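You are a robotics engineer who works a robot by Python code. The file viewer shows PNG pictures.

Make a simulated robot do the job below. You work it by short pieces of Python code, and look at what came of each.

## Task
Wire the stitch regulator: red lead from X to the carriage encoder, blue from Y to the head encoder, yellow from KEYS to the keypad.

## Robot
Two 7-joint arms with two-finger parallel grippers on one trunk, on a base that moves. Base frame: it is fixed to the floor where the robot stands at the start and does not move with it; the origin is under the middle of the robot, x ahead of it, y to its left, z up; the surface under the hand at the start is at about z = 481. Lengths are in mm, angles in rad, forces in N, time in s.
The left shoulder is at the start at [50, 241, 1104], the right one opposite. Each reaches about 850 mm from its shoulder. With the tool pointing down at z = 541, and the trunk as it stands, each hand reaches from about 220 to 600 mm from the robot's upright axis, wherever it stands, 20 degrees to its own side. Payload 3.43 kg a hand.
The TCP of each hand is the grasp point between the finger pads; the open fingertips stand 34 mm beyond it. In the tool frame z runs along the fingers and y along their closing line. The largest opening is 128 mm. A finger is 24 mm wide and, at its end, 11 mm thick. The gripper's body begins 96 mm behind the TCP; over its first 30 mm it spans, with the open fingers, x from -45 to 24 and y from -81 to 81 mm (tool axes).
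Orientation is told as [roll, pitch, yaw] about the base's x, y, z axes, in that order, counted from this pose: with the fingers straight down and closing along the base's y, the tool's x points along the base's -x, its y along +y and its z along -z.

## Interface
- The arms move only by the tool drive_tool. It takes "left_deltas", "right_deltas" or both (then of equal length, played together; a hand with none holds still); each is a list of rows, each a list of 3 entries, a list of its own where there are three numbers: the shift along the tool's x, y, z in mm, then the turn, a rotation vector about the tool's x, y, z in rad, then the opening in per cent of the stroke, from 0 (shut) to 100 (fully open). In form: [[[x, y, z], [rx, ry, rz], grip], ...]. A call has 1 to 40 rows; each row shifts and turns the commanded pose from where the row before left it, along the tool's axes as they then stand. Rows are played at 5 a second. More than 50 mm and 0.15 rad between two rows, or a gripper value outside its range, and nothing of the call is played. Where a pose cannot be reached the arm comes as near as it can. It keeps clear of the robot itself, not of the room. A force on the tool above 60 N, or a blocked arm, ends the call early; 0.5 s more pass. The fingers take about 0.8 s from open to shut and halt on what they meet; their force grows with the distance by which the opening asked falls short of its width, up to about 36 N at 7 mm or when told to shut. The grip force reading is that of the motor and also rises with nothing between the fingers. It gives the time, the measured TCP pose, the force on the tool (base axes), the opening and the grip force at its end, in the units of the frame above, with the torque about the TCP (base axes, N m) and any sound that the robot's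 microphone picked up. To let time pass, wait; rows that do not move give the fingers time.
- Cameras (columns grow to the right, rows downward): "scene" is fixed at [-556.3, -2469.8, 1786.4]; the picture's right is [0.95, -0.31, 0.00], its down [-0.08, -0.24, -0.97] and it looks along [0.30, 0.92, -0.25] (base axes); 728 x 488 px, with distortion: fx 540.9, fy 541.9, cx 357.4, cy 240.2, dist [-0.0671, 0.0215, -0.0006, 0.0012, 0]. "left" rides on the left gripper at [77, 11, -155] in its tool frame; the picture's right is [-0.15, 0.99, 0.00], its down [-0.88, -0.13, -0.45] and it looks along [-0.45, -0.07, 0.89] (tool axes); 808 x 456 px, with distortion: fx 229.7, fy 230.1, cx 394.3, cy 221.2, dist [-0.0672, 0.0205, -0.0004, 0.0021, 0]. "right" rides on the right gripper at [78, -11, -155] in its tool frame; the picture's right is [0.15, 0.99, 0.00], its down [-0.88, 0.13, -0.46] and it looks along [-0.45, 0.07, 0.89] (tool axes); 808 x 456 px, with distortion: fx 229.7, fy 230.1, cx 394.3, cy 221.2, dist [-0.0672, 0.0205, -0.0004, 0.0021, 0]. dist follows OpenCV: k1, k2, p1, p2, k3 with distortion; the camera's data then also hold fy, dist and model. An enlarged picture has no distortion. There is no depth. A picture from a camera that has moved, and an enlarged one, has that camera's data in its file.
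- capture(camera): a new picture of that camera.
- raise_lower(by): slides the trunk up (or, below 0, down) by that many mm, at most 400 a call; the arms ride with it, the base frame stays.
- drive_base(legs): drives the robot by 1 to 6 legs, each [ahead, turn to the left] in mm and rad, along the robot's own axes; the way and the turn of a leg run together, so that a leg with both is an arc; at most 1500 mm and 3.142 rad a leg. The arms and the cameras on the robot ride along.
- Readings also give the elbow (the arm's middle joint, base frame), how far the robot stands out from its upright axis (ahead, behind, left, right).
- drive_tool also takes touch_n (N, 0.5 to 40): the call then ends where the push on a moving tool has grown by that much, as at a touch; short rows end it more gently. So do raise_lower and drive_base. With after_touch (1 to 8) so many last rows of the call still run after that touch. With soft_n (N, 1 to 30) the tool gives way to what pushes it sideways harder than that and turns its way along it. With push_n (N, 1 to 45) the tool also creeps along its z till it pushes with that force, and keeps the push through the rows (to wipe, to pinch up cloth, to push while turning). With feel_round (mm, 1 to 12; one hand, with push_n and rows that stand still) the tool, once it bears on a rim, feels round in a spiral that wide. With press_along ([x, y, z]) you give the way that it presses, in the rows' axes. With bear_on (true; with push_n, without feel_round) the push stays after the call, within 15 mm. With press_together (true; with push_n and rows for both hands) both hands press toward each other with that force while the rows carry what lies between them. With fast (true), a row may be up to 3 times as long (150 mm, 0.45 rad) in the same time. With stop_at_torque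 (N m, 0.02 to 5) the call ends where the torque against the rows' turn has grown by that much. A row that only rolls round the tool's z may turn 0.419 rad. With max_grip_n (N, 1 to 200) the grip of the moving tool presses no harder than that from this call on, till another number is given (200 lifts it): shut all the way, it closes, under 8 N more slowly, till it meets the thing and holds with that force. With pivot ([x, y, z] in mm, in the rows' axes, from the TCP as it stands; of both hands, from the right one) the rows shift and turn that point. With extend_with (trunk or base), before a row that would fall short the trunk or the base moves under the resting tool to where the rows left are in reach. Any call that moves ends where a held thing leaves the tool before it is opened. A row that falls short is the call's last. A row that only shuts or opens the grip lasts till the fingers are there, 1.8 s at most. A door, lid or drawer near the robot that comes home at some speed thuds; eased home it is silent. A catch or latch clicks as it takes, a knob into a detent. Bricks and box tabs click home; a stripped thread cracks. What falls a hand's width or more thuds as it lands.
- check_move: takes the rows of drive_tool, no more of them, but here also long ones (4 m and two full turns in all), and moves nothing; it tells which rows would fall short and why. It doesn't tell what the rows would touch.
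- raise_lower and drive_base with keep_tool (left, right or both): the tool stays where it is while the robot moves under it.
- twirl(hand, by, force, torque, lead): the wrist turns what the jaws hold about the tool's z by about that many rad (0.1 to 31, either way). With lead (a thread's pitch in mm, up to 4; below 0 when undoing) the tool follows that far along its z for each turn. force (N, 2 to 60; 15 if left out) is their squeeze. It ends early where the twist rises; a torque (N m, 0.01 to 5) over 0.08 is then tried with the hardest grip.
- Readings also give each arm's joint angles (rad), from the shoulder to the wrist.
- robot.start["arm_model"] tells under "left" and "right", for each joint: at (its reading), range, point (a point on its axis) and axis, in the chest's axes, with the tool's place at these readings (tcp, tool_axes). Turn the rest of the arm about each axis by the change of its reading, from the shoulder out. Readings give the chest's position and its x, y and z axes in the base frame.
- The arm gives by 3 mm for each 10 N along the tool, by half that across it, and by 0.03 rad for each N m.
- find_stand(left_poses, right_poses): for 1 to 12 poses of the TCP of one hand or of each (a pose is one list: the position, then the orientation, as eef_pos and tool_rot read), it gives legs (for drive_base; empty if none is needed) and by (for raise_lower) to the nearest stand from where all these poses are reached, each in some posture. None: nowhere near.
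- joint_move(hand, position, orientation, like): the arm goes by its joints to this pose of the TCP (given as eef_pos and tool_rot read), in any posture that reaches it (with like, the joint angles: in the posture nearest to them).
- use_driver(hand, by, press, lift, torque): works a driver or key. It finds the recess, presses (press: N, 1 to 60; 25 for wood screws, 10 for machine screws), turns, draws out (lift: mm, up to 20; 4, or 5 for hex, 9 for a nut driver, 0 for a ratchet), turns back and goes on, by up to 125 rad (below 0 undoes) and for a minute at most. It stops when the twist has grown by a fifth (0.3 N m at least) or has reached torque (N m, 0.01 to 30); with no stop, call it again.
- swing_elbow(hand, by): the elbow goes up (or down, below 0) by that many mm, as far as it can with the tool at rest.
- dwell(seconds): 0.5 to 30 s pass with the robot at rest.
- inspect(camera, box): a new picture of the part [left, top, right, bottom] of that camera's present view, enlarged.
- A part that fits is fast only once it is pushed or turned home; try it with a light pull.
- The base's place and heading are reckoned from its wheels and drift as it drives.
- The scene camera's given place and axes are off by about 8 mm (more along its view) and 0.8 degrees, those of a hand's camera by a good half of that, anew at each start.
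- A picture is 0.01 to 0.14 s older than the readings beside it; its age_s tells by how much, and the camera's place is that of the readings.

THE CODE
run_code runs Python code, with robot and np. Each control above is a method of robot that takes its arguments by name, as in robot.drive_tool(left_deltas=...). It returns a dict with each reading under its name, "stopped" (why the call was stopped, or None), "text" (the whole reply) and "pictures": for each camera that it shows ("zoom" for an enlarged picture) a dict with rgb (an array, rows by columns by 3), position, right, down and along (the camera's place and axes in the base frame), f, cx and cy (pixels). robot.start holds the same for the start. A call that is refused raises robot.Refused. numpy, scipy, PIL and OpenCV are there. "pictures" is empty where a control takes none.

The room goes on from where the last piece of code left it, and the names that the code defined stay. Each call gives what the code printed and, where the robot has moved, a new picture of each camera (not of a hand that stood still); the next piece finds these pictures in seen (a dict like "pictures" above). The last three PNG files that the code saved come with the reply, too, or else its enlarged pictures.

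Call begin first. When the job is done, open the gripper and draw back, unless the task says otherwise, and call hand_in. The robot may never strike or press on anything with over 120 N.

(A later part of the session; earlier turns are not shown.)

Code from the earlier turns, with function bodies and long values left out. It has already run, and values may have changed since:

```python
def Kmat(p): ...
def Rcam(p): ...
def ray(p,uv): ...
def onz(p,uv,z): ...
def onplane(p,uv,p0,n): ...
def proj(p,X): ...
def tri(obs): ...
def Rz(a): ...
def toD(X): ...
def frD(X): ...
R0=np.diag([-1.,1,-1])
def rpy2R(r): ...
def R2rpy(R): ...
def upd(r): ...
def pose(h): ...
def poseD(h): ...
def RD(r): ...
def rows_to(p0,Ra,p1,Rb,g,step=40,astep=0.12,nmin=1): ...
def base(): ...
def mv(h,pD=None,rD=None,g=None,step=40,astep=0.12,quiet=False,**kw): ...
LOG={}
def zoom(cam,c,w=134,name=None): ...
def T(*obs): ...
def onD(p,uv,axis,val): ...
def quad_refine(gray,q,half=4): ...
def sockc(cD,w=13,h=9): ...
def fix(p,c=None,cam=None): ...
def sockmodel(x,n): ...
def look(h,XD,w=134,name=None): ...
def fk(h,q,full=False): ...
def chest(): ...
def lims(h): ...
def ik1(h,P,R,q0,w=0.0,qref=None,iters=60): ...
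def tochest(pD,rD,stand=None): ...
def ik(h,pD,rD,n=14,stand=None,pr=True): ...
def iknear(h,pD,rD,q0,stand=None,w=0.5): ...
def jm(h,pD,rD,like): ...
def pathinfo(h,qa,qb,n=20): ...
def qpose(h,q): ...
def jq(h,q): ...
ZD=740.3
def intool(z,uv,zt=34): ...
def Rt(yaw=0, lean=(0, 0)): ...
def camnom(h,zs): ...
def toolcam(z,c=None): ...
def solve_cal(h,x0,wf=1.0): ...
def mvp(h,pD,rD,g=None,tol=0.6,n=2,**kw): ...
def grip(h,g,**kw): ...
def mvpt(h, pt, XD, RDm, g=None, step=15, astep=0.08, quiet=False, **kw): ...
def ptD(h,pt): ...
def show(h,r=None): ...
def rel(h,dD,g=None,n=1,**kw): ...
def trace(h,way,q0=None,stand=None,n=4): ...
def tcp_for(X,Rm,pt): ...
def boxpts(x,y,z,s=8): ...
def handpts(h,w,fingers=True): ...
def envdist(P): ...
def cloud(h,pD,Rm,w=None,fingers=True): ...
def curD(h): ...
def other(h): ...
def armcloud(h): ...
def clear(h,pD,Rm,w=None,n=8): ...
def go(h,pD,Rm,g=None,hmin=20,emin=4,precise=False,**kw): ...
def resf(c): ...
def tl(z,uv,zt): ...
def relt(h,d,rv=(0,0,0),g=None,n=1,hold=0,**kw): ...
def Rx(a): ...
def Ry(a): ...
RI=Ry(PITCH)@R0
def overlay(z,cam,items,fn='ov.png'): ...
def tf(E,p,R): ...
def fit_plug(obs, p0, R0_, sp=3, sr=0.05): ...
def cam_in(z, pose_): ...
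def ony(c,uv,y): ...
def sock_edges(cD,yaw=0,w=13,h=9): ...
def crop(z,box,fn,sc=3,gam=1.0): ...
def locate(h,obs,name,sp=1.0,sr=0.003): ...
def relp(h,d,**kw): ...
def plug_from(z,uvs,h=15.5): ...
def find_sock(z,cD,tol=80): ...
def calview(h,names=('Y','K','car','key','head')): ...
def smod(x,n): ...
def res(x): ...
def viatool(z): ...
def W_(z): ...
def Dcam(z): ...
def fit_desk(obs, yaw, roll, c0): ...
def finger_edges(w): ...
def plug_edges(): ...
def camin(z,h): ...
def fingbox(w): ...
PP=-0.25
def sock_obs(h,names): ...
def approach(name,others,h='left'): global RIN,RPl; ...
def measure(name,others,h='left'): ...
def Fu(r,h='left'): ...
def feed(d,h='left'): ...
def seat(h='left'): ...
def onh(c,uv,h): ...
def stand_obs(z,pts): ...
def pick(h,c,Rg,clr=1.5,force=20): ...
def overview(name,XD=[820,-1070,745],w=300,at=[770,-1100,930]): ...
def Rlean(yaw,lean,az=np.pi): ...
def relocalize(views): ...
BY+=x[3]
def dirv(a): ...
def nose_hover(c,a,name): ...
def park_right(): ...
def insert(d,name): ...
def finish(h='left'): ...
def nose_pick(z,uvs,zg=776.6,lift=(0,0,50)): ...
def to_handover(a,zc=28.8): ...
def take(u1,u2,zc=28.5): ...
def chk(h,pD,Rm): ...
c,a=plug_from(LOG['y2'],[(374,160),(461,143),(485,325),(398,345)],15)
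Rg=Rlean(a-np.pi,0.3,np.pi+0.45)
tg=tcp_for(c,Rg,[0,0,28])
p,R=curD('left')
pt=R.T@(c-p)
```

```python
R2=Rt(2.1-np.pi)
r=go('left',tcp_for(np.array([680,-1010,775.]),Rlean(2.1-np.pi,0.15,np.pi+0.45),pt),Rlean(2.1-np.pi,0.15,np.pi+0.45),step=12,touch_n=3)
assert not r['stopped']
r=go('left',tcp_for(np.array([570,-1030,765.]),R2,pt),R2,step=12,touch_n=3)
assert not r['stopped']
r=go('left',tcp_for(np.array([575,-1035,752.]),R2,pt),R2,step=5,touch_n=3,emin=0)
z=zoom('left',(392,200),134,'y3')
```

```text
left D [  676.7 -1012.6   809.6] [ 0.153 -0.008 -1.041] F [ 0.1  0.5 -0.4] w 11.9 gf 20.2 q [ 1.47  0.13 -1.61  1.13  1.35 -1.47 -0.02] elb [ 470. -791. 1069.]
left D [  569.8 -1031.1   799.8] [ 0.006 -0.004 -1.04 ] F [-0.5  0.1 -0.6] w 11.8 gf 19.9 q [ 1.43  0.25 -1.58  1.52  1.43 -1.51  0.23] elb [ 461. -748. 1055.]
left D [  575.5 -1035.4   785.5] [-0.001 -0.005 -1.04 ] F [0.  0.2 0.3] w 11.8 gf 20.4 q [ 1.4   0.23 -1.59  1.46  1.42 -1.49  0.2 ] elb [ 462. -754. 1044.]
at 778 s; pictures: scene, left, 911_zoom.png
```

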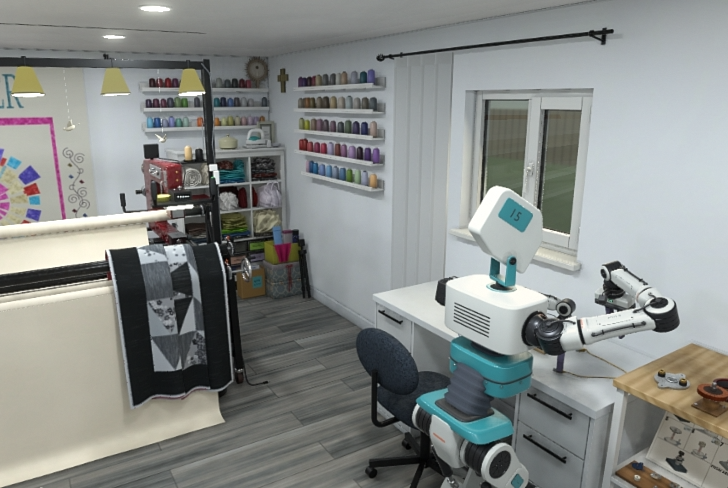

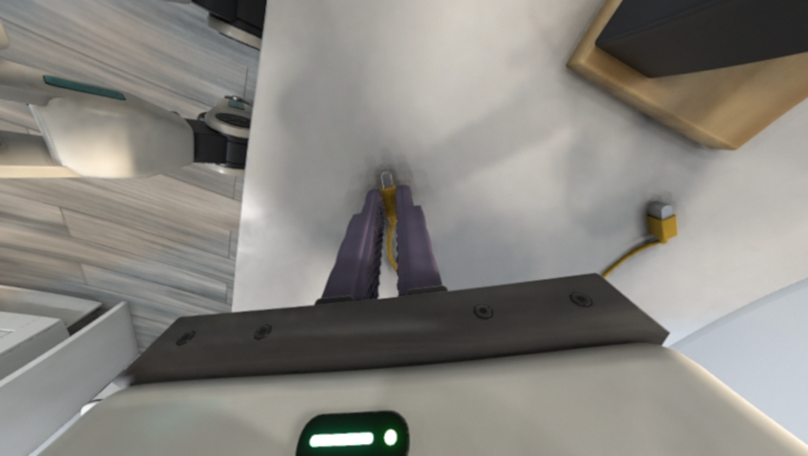

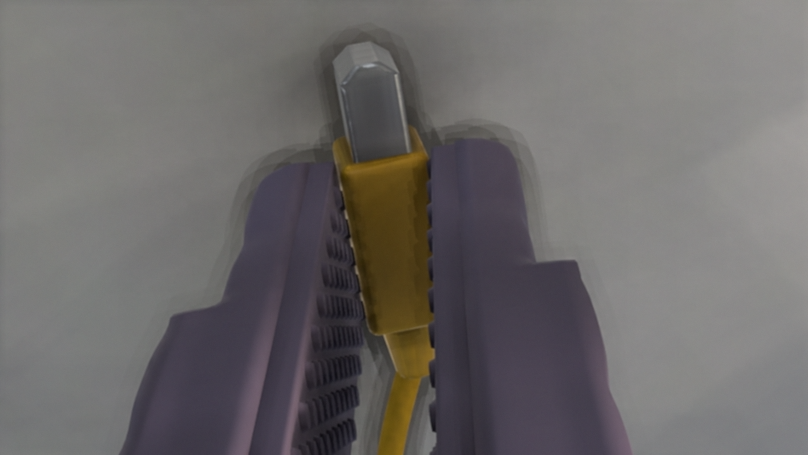

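```python
r=rel('left',[0,0,-6],n=6,touch_n=2.5)
grip('left',18); relt('left',[0,0,-70],n=4)
z=look('left',[575,-1035,750],134,'y4')
go('left',[740,-1000,880],Rlean(-0.8,0.42,np.pi+0.3),g=17)
z=look('left',[820,-975,750],134,'y1')
```

```text
left D [  577.5 -1035.3   785.2] [-0.006  0.003 -1.04 ] F [0.3 0.7 0.5] w 11.6 gf 19.5 q [ 1.4   0.22 -1.59  1.45  1.42 -1.5   0.2 ] elb [ 462. -758. 1046.]
   > stopped in row 5 (left hand): the force on the tool changed by as much as was asked; the commanded pose now lies on the row's line, as far along as the tool got
left D [  577.5 -1035.3   785.2] [-0.006  0.003 -1.04 ] F [-1.5  0.3 -0.6] w 22.6 gf 0.1 q [ 1.4   0.22 -1.59  1.45  1.42 -1.5   0.2 ] elb [ 462. -758. 1046.]
left D [  577.2 -1036.1   853.8] [-0.006  0.001 -1.042] F [ 0.1  0.6 -0.7] w 22.6 gf 0.1 q [ 1.5   0.23 -1.5   1.48  1.5  -1.62  0.21] elb [ 463. -759. 1077.]
left D [  740.  -1000.9   882.1] [ 0.377 -0.184 -0.837] F [ 0.3  0.1 -0.3] w 21.7 gf 0.0 q [ 1.59  0.13 -1.61  1.13  1.19 -1.44  0.23] elb [ 469. -787. 1106.]
at 783 s; pictures: scene, left, 917_zoom.png, 920_zoom.png
```

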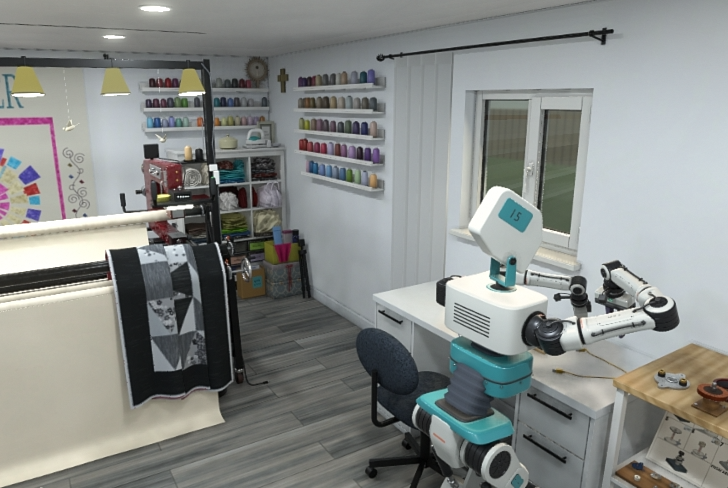

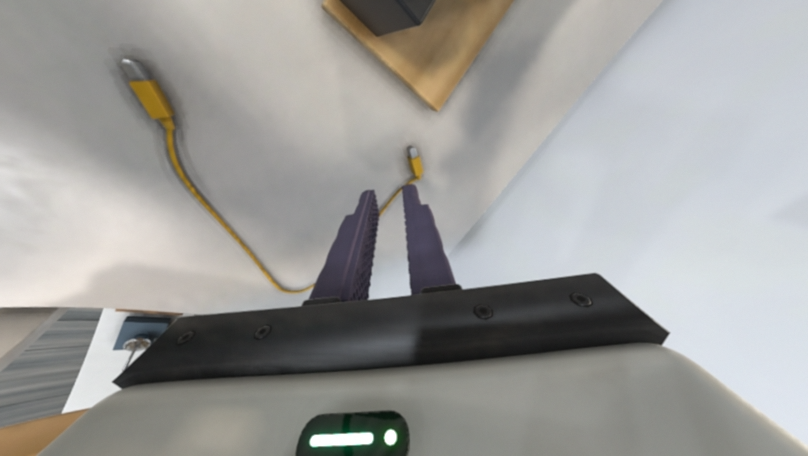

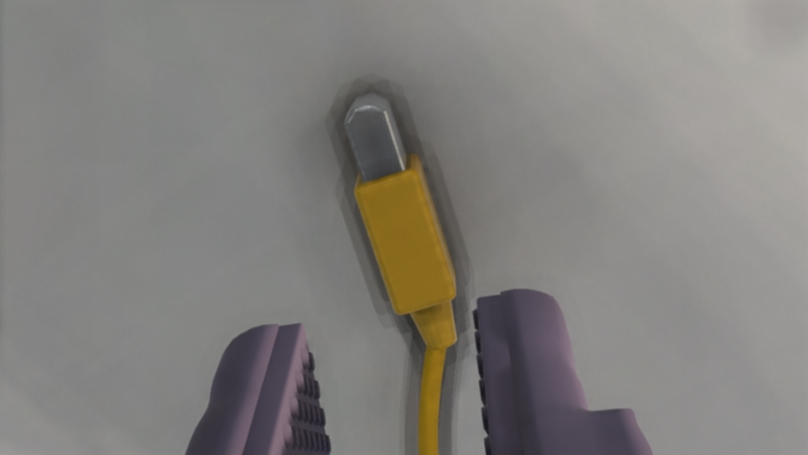

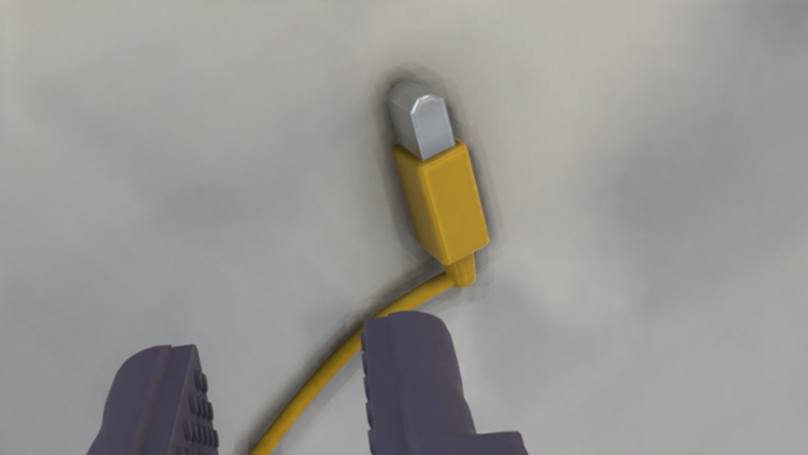

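```python
cY2,aY2=plug_from(LOG['y4'],[(356,185),(415,168),(455,297),(396,315)],15)
c,a=plug_from(LOG['y1'],[(420,164),(467,146),(489,243),(445,265)],15); c[2]=ZD+7.5
for lean,az in [(0.3,np.pi),(0.35,np.pi+0.3),(0.42,np.pi+0.3),(0.42,np.pi+0.6),(0.48,np.pi+0.45)]:
    Rg=Rlean(a-np.pi,lean,az); tg=tcp_for(c,Rg,[0,0,34]); P=cloud('left',tg,Rg,22)
    print(lean,az,envdist(P).round(),P[:,2].min()); chk('left',tg,Rg)
```

```text
centre [  575.407 -1034.242   755.3  ] dir 2.2388329420638278 len 25.33776490489017 wid 11.074808340199063 11.640752442167281
centre [ 824.464 -964.244  755.3  ] dir 2.5182038766423487 len 24.93198556054991 wid 11.304595043217 11.410940361747185
0.3 3.141592653589793 [ 43.  96. 346.  17.   1. 242. 570. 110. 319.] 741.1253112719528
every row is in reach
0.35 3.441592653589793 [ 45. 113. 363.  24.   0. 227. 571. 116. 303.] 739.3010214847108
every row is in reach
0.42 3.441592653589793 [ 44. 114. 366.  17.   0. 224. 560. 126. 299.] 737.6933523207548
every row is in reach
0.42 3.741592653589793 [ 46. 137. 386.  38.   0. 208. 579. 118. 279.] 737.6992746476326
left hand would fall short: row 4 (row 4: the arm is stretched; short by 15.0 mm and 0.017 rad; no clear posture reaches the last pose from here; it does with the base 100.0 mm ahead and 0.0 to the left; it does with the tool turned by [0.227, -0.471, -0.087] rad about the base axes; with extend_with the robot looks for a place from which the rows are in reach)
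0.48 3.5915926535897933 [ 45. 128. 379.  24.   0. 212. 561. 131. 284.] 736.2278687873564
every row is in reach
at 783 s; pictures: scene
```

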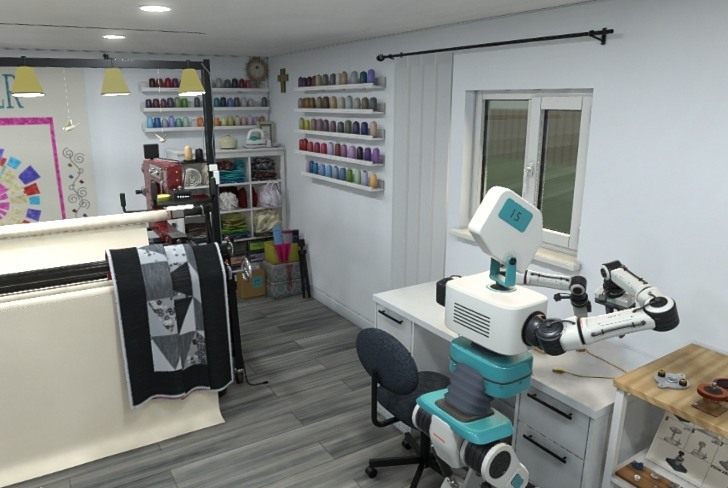

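```python
Rg=Rlean(a-np.pi,0.35,np.pi+0.3); tg=tcp_for(c,Rg,[0,0,33])
go('left',tg-34*Rg[:,2],Rg,g=17,precise=True,step=20)
z=look('left',c,110,'y2')
```

```text
left D [ 802.  -970.8  810.6] [ 0.281 -0.21  -0.655] F [-0.8  0.   0.3] w 21.7 gf 0.0 q [ 1.45 -0.05 -1.56  0.54  1.21 -1.26  0.03] elb [ 467. -845. 1064.]
at 787 s; pictures: scene, left, 934_zoom.png
```

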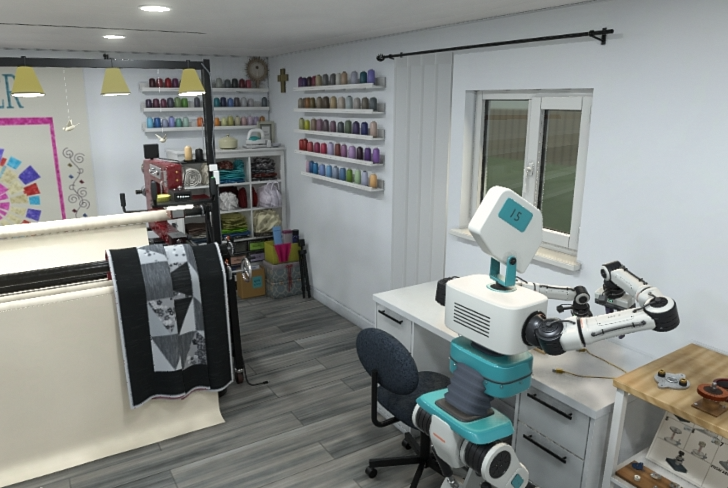

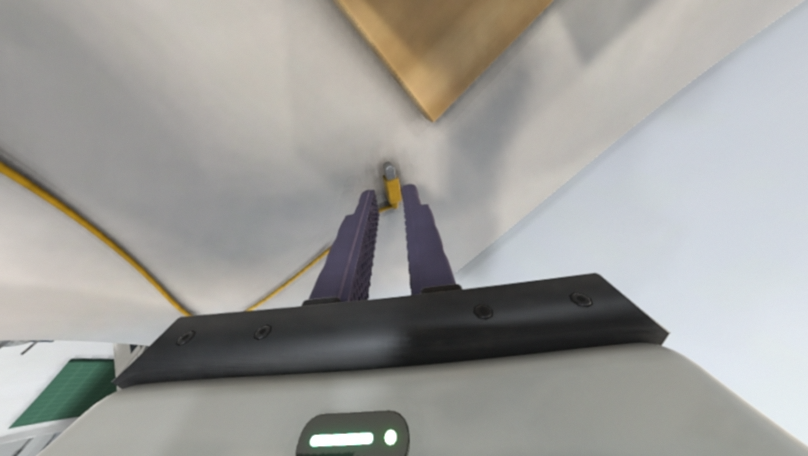

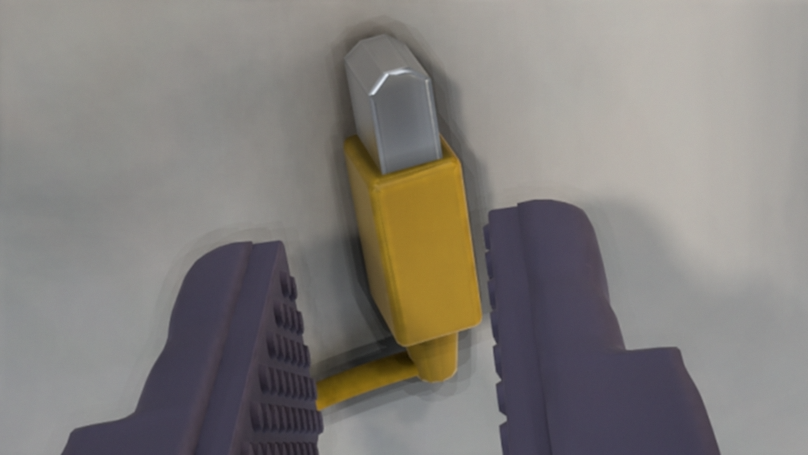

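```python
c,a=plug_from(LOG['y2'],[(371,183),(461,163),(483,323),(398,347)],15); c[2]=ZD+7.5
Rg=Rlean(a-np.pi,0.35,np.pi+0.3); tg=tcp_for(c,Rg,[0,0,33])
mv('left',tg-30*Rg[:,2],Rg,quiet=True)
r=pick('left',c,Rg); p,R=curD('left'); pt=R.T@(c-p); print(pt)
nd=R.T@dirv(a); pitch=np.arctan2(-nd[2],nd[0]); print('pitch',pitch)
r=rel('left',[-10,-14,25],n=5,touch_n=3)
z=zoom('left',(392,200),134,'y3')
```

```text
centre [ 824.975 -963.919  755.3  ] dir 2.528562592639793 len 24.88029858569522 wid 11.811366077082505 12.086830005582105
left D [ 813.2 -968.1  787.4] [ 0.29  -0.215 -0.65 ] F [-0.  -0.9  3.9] w 11.4 gf 21.0 q [ 1.43 -0.16 -1.62  0.29  1.29 -1.18 -0.09] elb [ 459. -879. 1050.]
[ 1.73  -1.446 41.474]
pitch 0.21656546036229005
left D [ 803.  -981.8  810.8] [ 0.288 -0.212 -0.648] F [ 0.8 -0.5  0.4] w 11.4 gf 20.8 q [ 1.47 -0.1  -1.62  0.48  1.26 -1.25  0.03] elb [ 466. -856. 1064.]
at 794 s; pictures: scene, left, 941_zoom.png
```

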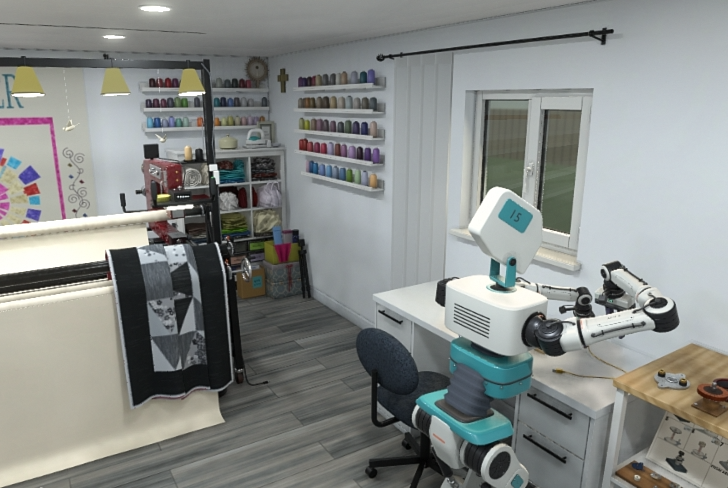

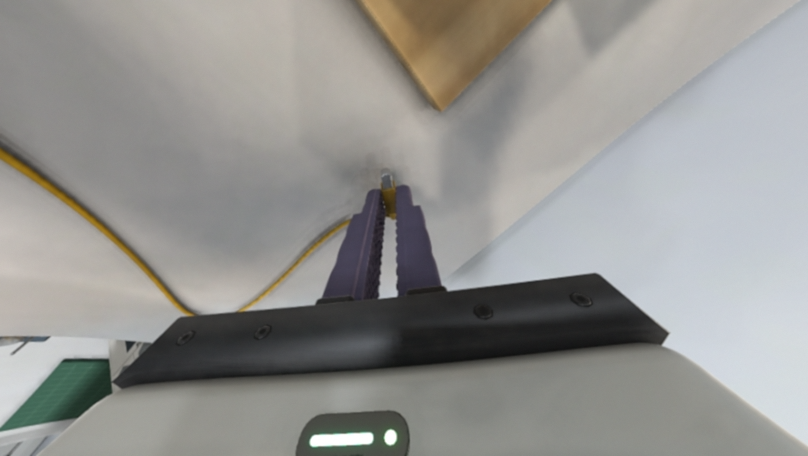

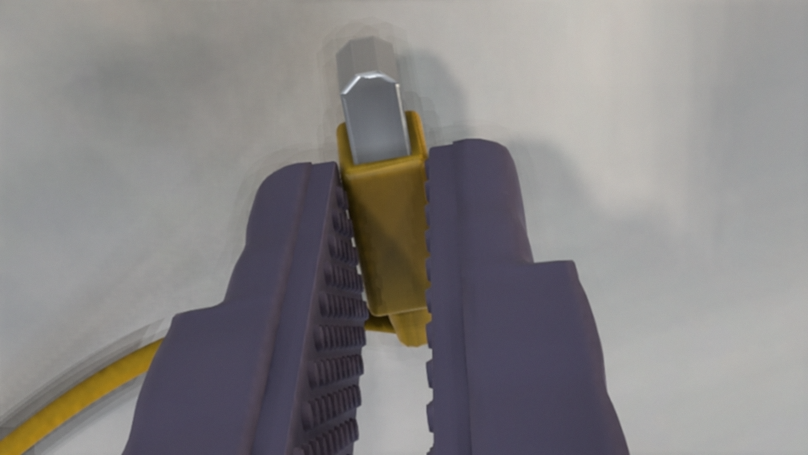

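```python
Rm_=Rlean(2.1-np.pi,0.27,2.9)
r=go('left',tcp_for(np.array([735,-1015,768.]),Rm_,pt),Rm_,step=10,touch_n=3)
assert not r['stopped']
R2=Rlean(1.8-np.pi,pitch,1.8)
r=go('left',tcp_for(np.array([660,-1040,762.]),R2,pt),R2,step=10,touch_n=3)
assert not r['stopped']
r=go('left',tcp_for(np.array([660,-1045,752.]),R2,pt),R2,step=5,touch_n=3,emin=0)
z=zoom('left',(392,200),134,'y3')
```

```text
left D [  726.7 -1012.9   809.4] [ 0.191 -0.184 -1.057] F [ 0.4 -0.   0.2] w 11.4 gf 21.2 q [ 1.45  0.17 -1.57  1.08  1.31 -1.29 -0.1 ] elb [ 466. -775. 1059.]
left D [  657.8 -1032.1   800.7] [ 0.006 -0.222 -1.345] F [-0.7  0.3  0.3] w 11.4 gf 20.8 q [ 1.39  0.26 -1.48  1.24  1.47 -1.34 -0.39] elb [ 459. -748. 1042.]
left D [  661.9 -1036.7   794.3] [-0.001 -0.213 -1.345] F [ 0.5  0.2 -0.5] w 11.4 gf 21.8 q [ 1.38  0.23 -1.49  1.18  1.47 -1.34 -0.41] elb [ 461. -758. 1040.]
at 802 s; pictures: scene, left, 946_zoom.png
```

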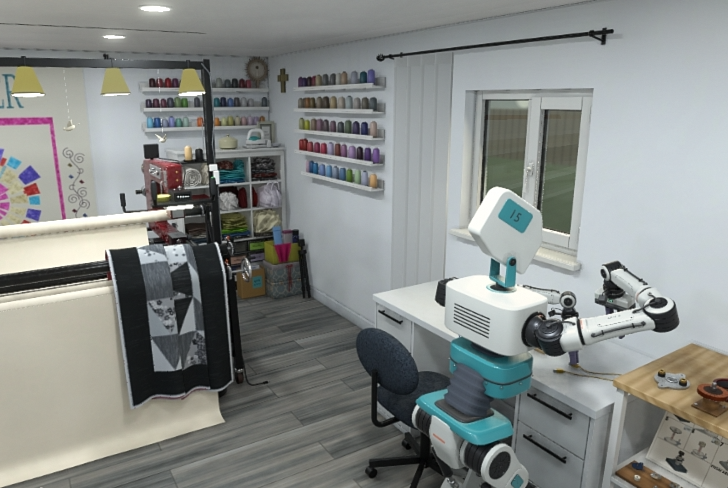

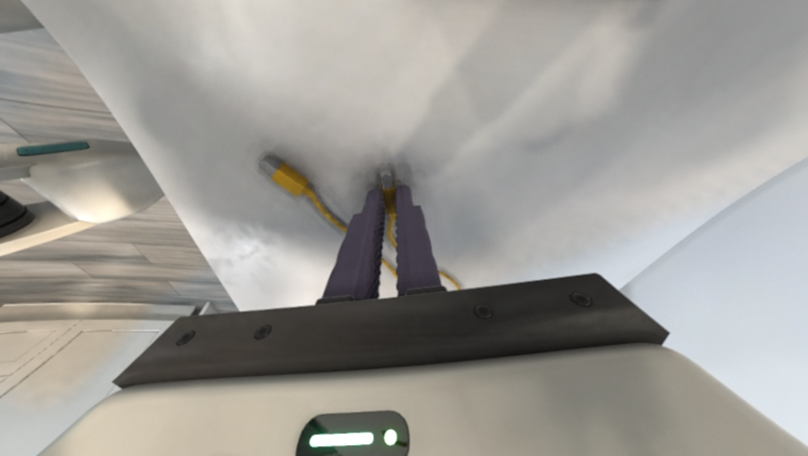

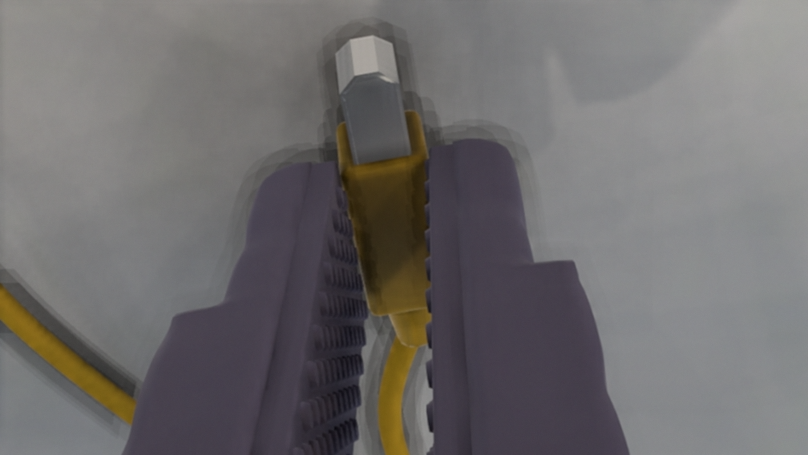

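```python
r=rel('left',[0,0,-10],n=10,touch_n=2.5)
grip('left',18); relt('left',[0,0,-70],n=4)
z=look('left',[660,-1045,750],134,'y4')
z=look('left',[575,-1035,750],134,'y5')
```

```text
left D [  660.1 -1037.8   789.2] [-0.001 -0.213 -1.345] F [ 0.3  1.1 -0.2] w 11.4 gf 20.8 q [ 1.37  0.23 -1.51  1.18  1.47 -1.32 -0.41] elb [ 460. -757. 1038.]
   > stopped in row 7 (left hand): the force on the tool changed by as much as was asked; the commanded pose now lies on the row's line, as far along as the tool got
left D [  660.1 -1037.9   789.2] [-0.001 -0.213 -1.345] F [ 0.3  0.  -0.8] w 23.3 gf 0.0 q [ 1.37  0.23 -1.51  1.18  1.47 -1.32 -0.41] elb [ 460. -757. 1038.]
left D [  657.1 -1022.8   856.7] [-0.001 -0.213 -1.345] F [ 0.1  0.3 -1.1] w 23.3 gf 0.1 q [ 1.47  0.29 -1.44  1.27  1.52 -1.44 -0.38] elb [ 464. -740. 1070.]
at 806 s; pictures: scene, left, 952_zoom.png, 954_zoom.png
```

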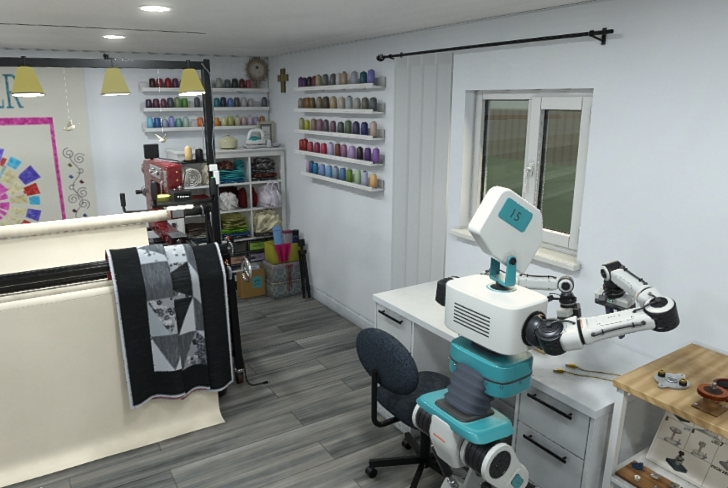

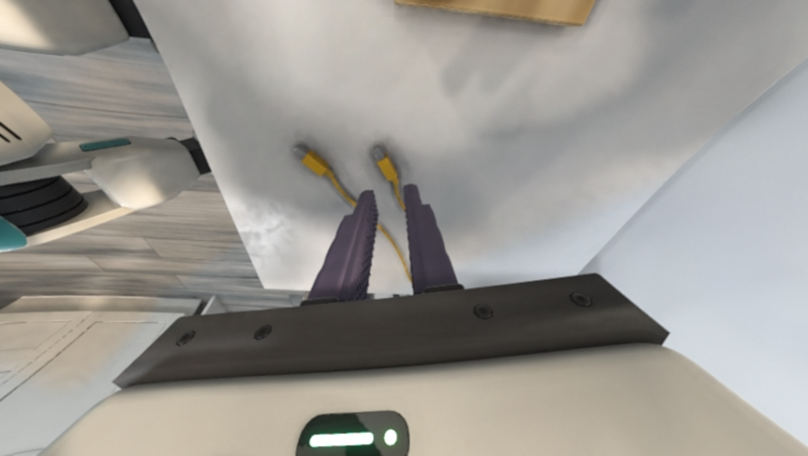

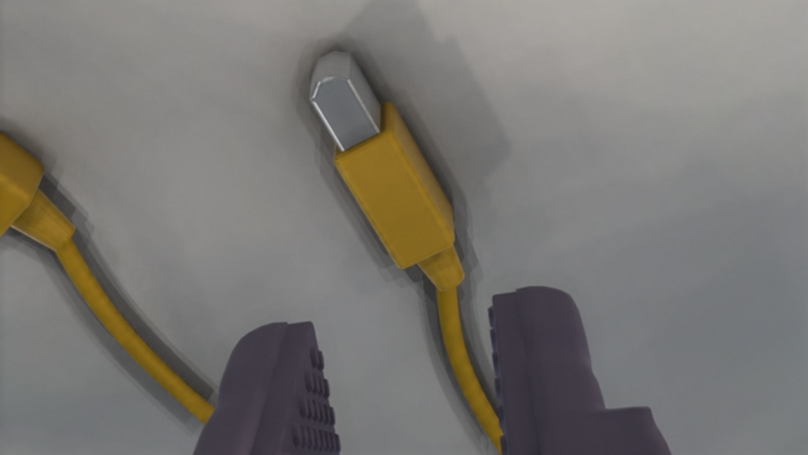

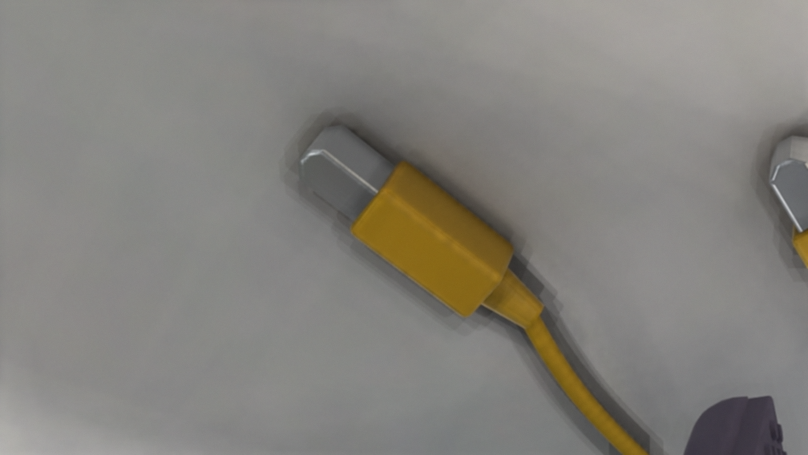

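```python
cY1,aY1=plug_from(LOG['y4'],[(333,157),(384,133),(452,244),(400,269)],15)
cY2,aY2=plug_from(LOG['y5'],[(351,232),(382,193),(502,274),(466,317)],15)
go('left',[600,-950,950],Rlean(-0.7,0.25,2.3),quiet=True)
go('left',[540,-700,960],Rx(-0.4)@Ry(-0.25)@R0,g=24)
z=nose_hover(cY2,aY2,'n1')
```

```text
centre [  656.271 -1036.124   755.3  ] dir 2.1369654109204115 len 25.347092707184842 wid 10.18300137114869 11.050743953622137
centre [  577.842 -1035.912   755.3  ] dir 2.464377196867023 len 24.47585526394385 wid 10.428597107504498 12.260213494213476
left D [ 538.  -701.4  959.2] [-0.411 -0.225  0.096] F [ 0.6 -1.3 -0.5] w 30.4 gf 0.0 q [ 1.43  1.47 -1.18  1.92  1.88 -1.41  0.52] elb [ 212. -503. 1100.]
right D [  557.9 -1019.9   802.6] [-0.005 -0.005  2.467] F [ 0.6 -0.7 -0.4] w 25.9 gf 0.1 q [ 1.59  0.1  -1.8   1.44  1.62 -1.34 -1.14] elb [  469. -1302.  1105.]
at 817 s; pictures: scene, right, left, 964_zoom.png
```

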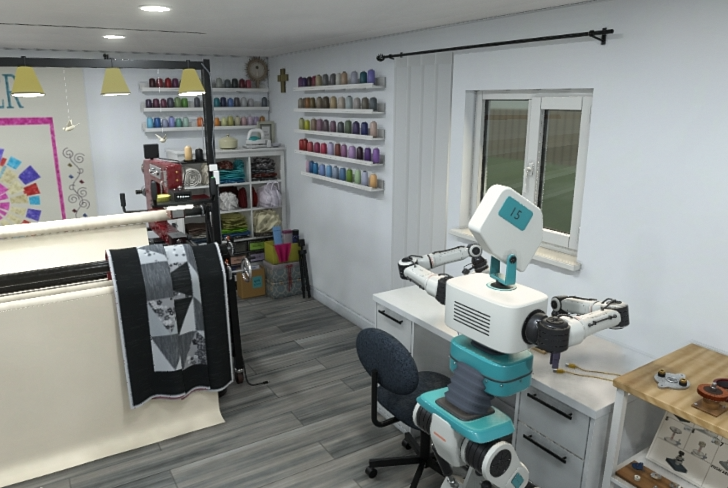

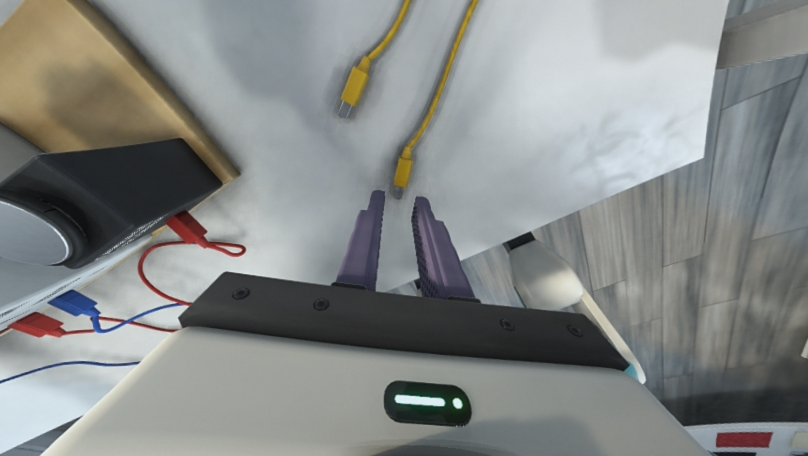

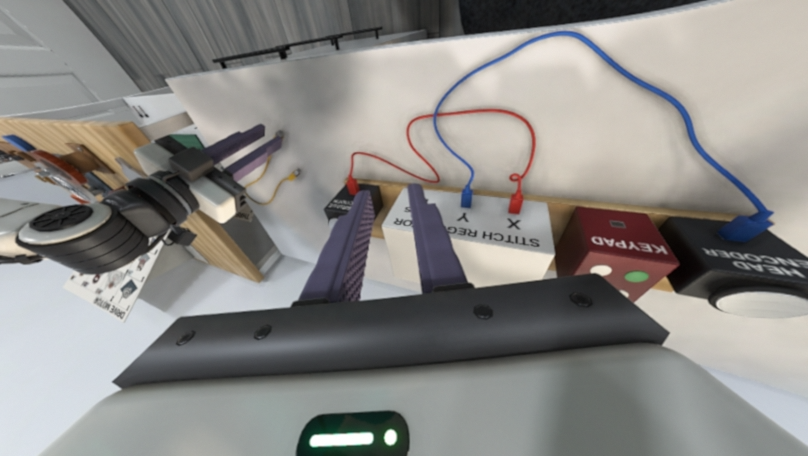

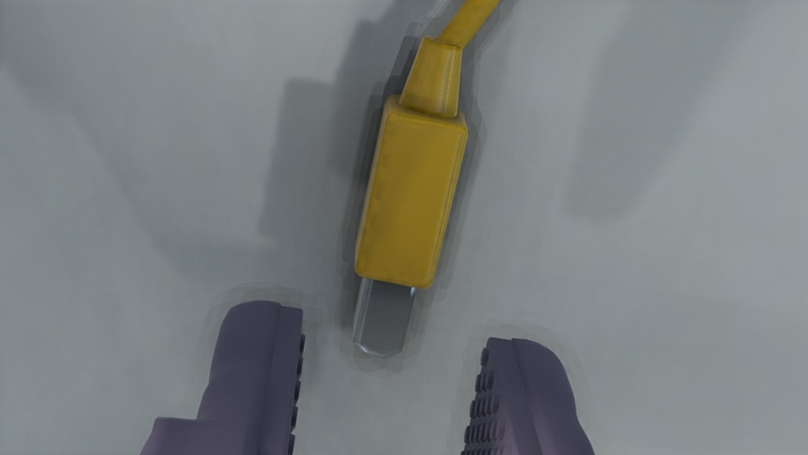

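```python
nose_pick(LOG['n1'],[(355,275),(432,289),(468,125),(386,110)],zg=776.6,lift=(0,0,50))
zoom('right',(402,190),110,'n2')
to_handover(aY2,zc=28.8)
```

```text
front [13.565 -0.323 47.3  ] ang 0.025571185786259668 len 25.44169912260029
right D [  556.7 -1019.8   802.4] [-0.006 -0.006  2.44 ] F [-0.7 -0.1 -0.3] w 25.9 gf 0.1 q [ 1.59  0.1  -1.8   1.44  1.62 -1.34 -1.11] elb [  471. -1303.  1105.]
right D [  559.  -1020.5   777.5] [-0.006 -0.006  2.44 ] F [-0.3 -0.7 -0.4] w 25.9 gf 0.1 q [ 1.54  0.09 -1.83  1.41  1.58 -1.31 -1.12] elb [  468. -1299.  1090.]
right D [  558.9 -1020.5   777.4] [-0.006 -0.006  2.44 ] F [-0.1  0.   0.2] w 6.8 gf 30.6 q [ 1.54  0.09 -1.83  1.41  1.58 -1.31 -1.12] elb [  468. -1299.  1090.]
right D [  558.  -1020.3   827.8] [-0.006 -0.006  2.44 ] F [0.4 0.6 0.5] w 6.8 gf 30.3 q [ 1.62  0.11 -1.76  1.45  1.64 -1.39 -1.11] elb [  467. -1305.  1113.]
right D [  605.8 -1010.7   921.2] [ 0.787 -0.002 -0.004] F [0.5 0.2 0.1] w 6.8 gf 30.4 q [ 1.52  0.52 -1.56  1.57  2.   -0.9   0.88] elb [  436. -1428.  1095.]
left D [ 559.8 -942.7  946.8] [-0.807 -0.176  0.179] F [ 0.3 -0.7  0.4] w 30.4 gf 0.0 q [ 1.32  1.08 -1.26  2.08  1.73 -0.91  1.03] elb [ 319. -544. 1067.]
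at 838 s; pictures: scene, right, left, 970_zoom.png, 983_zoom.png, 985_zoom.png
```

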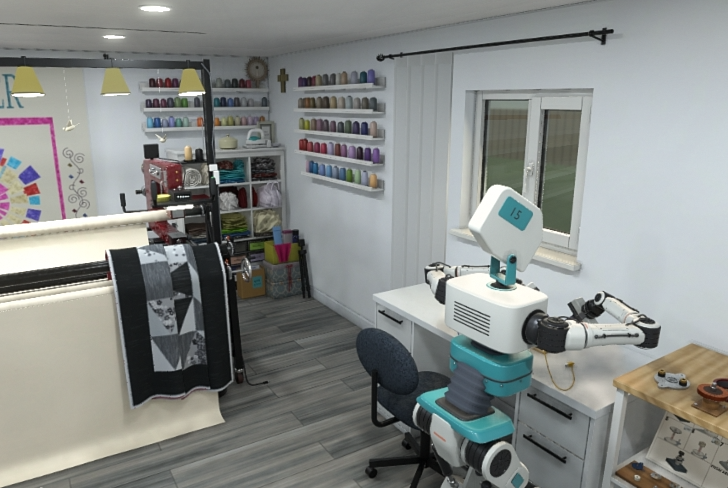

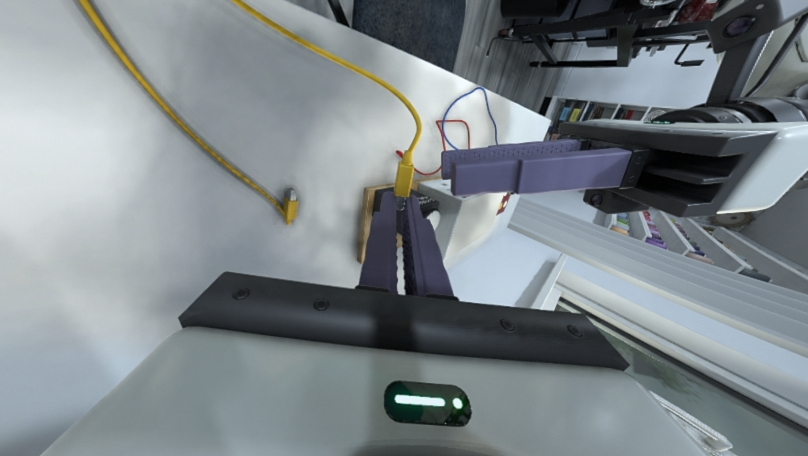

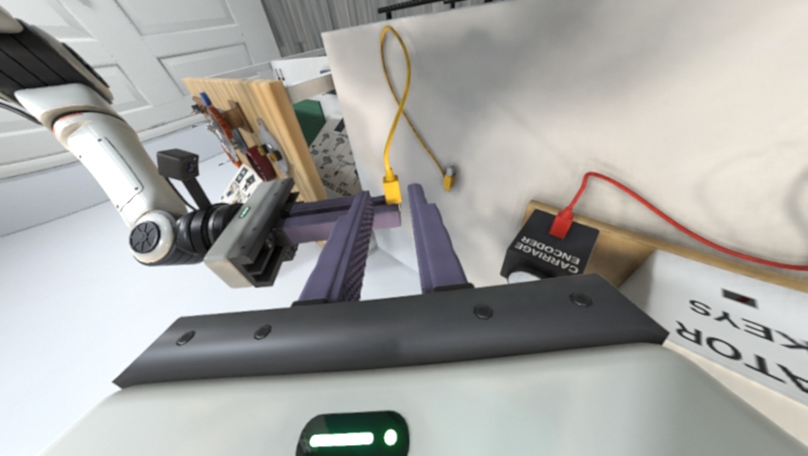

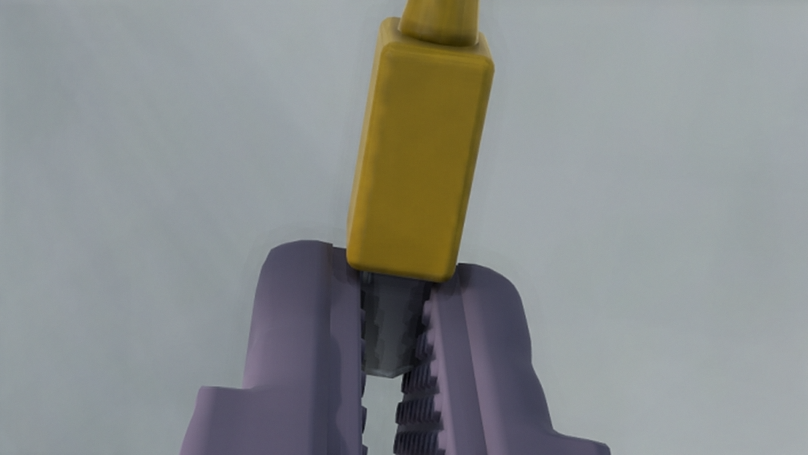

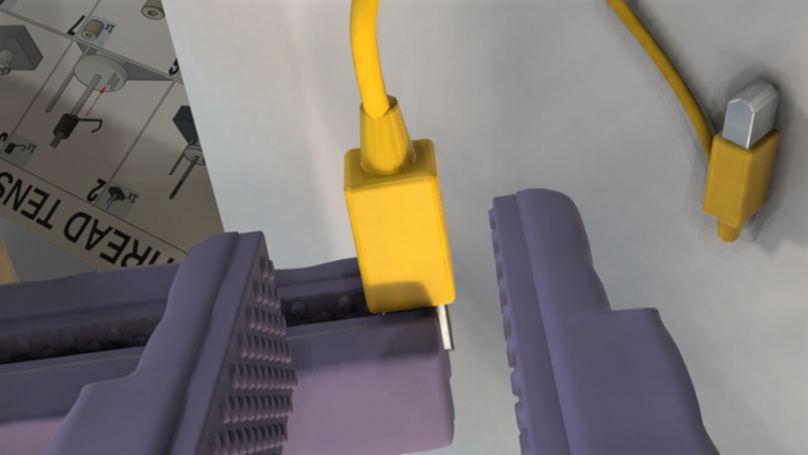

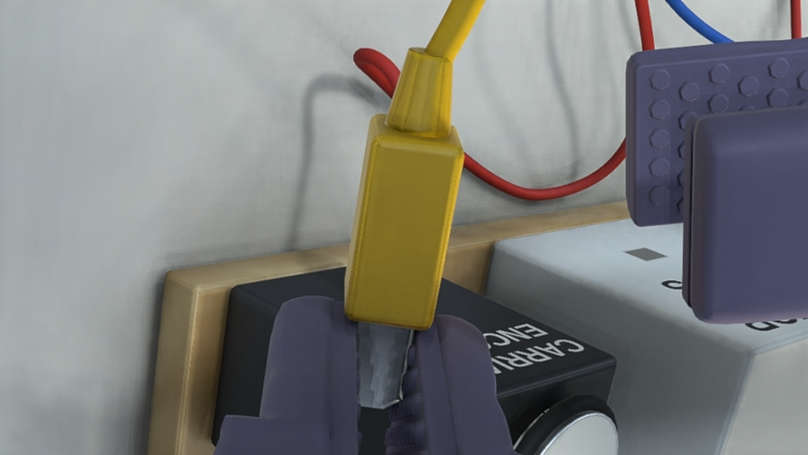

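```python
take([(345,187),(438,175),(368,313),(455,302),(344,151),(433,139)],[(371,139),(465,152),(344,317),(432,330)],28.8)
```

```text
fit d [-0.943  0.017 -0.249 -0.011 -0.014 -0.022] res [-1.   1.6  0.9  1.3 -1.7 -2.3 -0.2 -2.3 -0.1 -1.1  2.  -1.   0.7  2.3 -1.4  2.   1.6  0.   0.5 -1.8]
move [ 2.871  0.392 44.531] rot [-0.005 -0.014 -0.021]
left D [ 555.8 -944.   945.9] [-0.807 -0.176  0.179] F [ 0.1 -0.1 -0.5] w 30.4 gf 0.0 q [ 1.32  1.08 -1.26  2.1   1.73 -0.91  1.03] elb [ 323. -542. 1068.]
left D [ 567.7 -974.9  915. ] [-0.801 -0.178  0.178] F [-0.1 -0.4 -0.2] w 30.4 gf 0.1 q [ 1.27  0.97 -1.31  2.05  1.59 -0.86  1.1 ] elb [ 343. -561. 1055.]
left D [ 567.7 -975.1  915. ] [-0.801 -0.178  0.178] F [-0.1 -0.3  0.1] w 13.8 gf 36.0 q [ 1.27  0.97 -1.31  2.05  1.59 -0.86  1.1 ] elb [ 343. -561. 1055.]
right D [  605.9 -1010.1   920.3] [ 0.787 -0.002 -0.004] F [-0.8  0.5 -0.4] w 6.8 gf 30.5 q [ 1.52  0.52 -1.56  1.57  2.   -0.9   0.88] elb [  437. -1424.  1093.]
right D [  605.9 -1010.    920.3] [ 0.787 -0.002 -0.004] F [ 0.6 -0.7 -0.1] w 27.9 gf 0.1 q [ 1.52  0.52 -1.56  1.57  2.   -0.9   0.88] elb [  437. -1424.  1093.]
right D [  614.6 -1026.3   936.4] [ 0.787 -0.002 -0.004] F [-0.2  0.5  0.1] w 27.9 gf 0.1 q [ 1.54  0.55 -1.53  1.54  2.03 -0.96  0.84] elb [  432. -1437.  1097.]
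at 845 s; pictures: scene, right, left, ov.png, ov2.png
```

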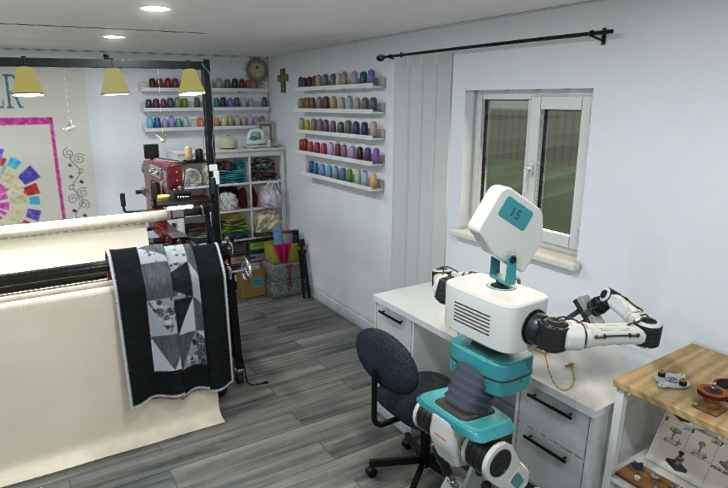

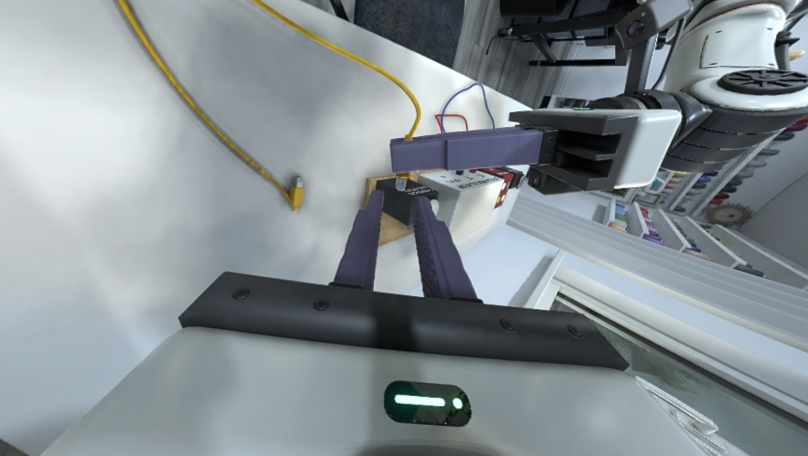

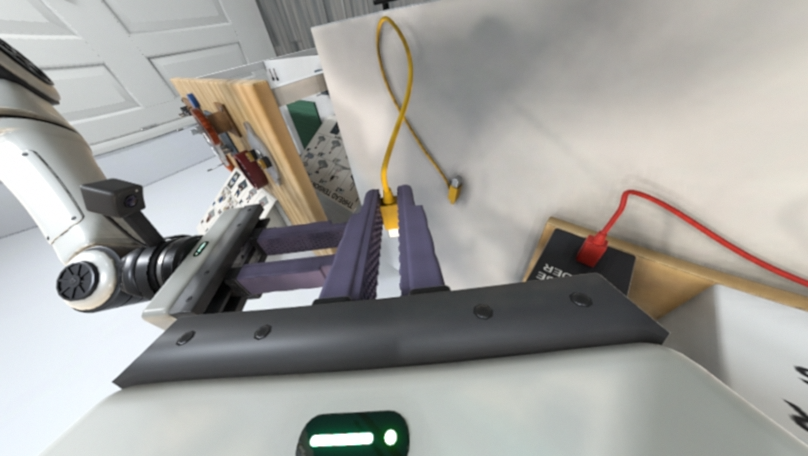

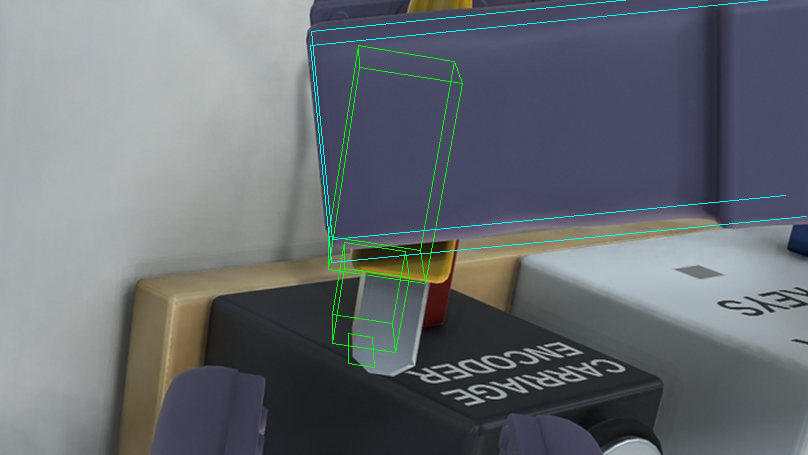

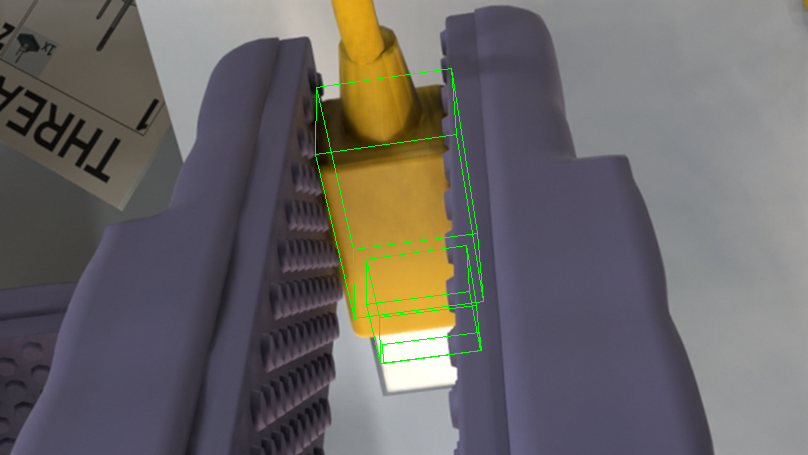

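```python
PF=np.array([-18.3,0.2,26.4])
c4=camin(LOG['o4'],'left'); c5=toolcam(LOG['o5'])
overlay(LOG['o4'],c4,[(tf(plug_edges(),PF,RI.T),'lime'),(fingbox(14),'cyan')],'ov.png')
overlay(LOG['o5'],c5,[(tf(plug_edges(),PF,RI.T),'lime')],'ov2.png')
```

```text
at 845 s; pictures: ov.png, ov2.png
```

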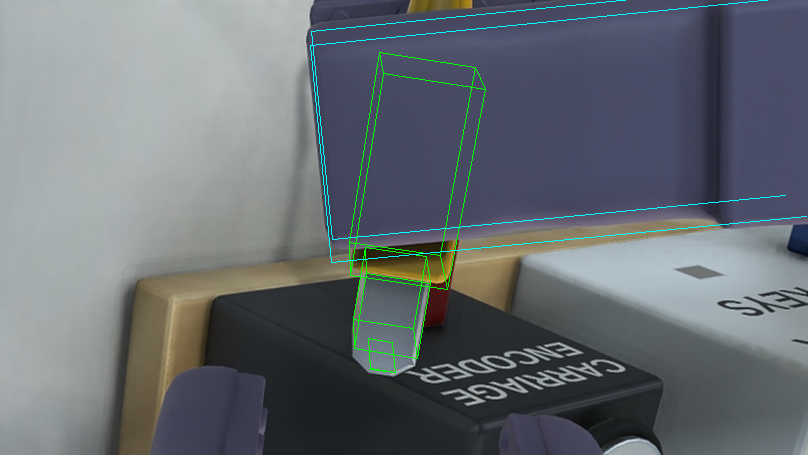

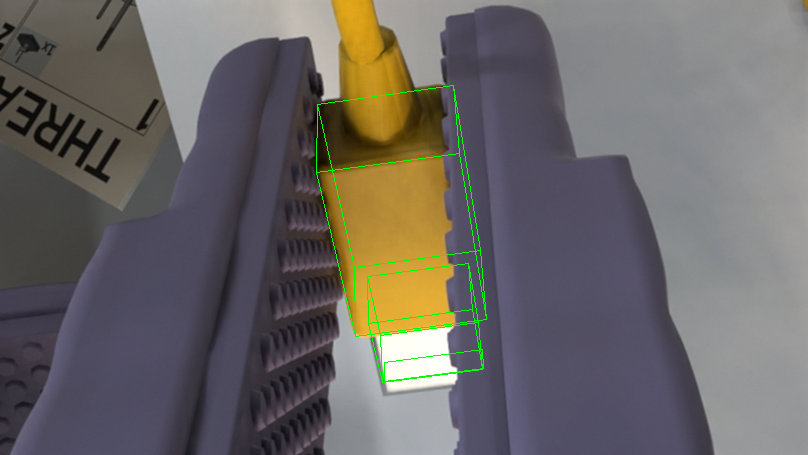

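```python
park_right(); RIN=Rz(BY)@Ry(PP)@R0
r=go('left',tcp_for(np.array([590,-860,880.]),RIN,PF),RIN,step=15,astep=0.08,touch_n=3)
assert not r['stopped']
r=go('left',tcp_for(np.array([620,-729,835.]),RIN,PF),RIN,step=12,touch_n=3)
look('right',[620,-730,790],134,'kr')
zoom('left',(392,170),260,'kl')
```

```text
right D [  622.8 -1061.5   972.6] [ 0.787 -0.002 -0.004] F [0.2 0.4 0. ] w 27.9 gf 0.1 q [ 1.57  0.61 -1.48  1.52  2.09 -1.05  0.79] elb [  425. -1455.  1112.]
left D [ 566.3 -859.5  901.1] [ 0.003 -0.246 -0.004] F [-0.1  0.8 -0.1] w 13.8 gf 36.0 q [ 1.56  0.85 -1.48  2.04  1.37 -1.55  1.18] elb [ 380. -588. 1109.]
left D [ 594.6 -729.4  855.3] [-0.004 -0.254 -0.004] F [-0.1  0.8 -0.2] w 13.8 gf 36.3 q [ 1.42  1.14 -1.48  1.9   1.32 -1.36  0.78] elb [ 307. -534. 1095.]
at 859 s; pictures: scene, right, left, 1001_zoom.png, 1002_zoom.png
```

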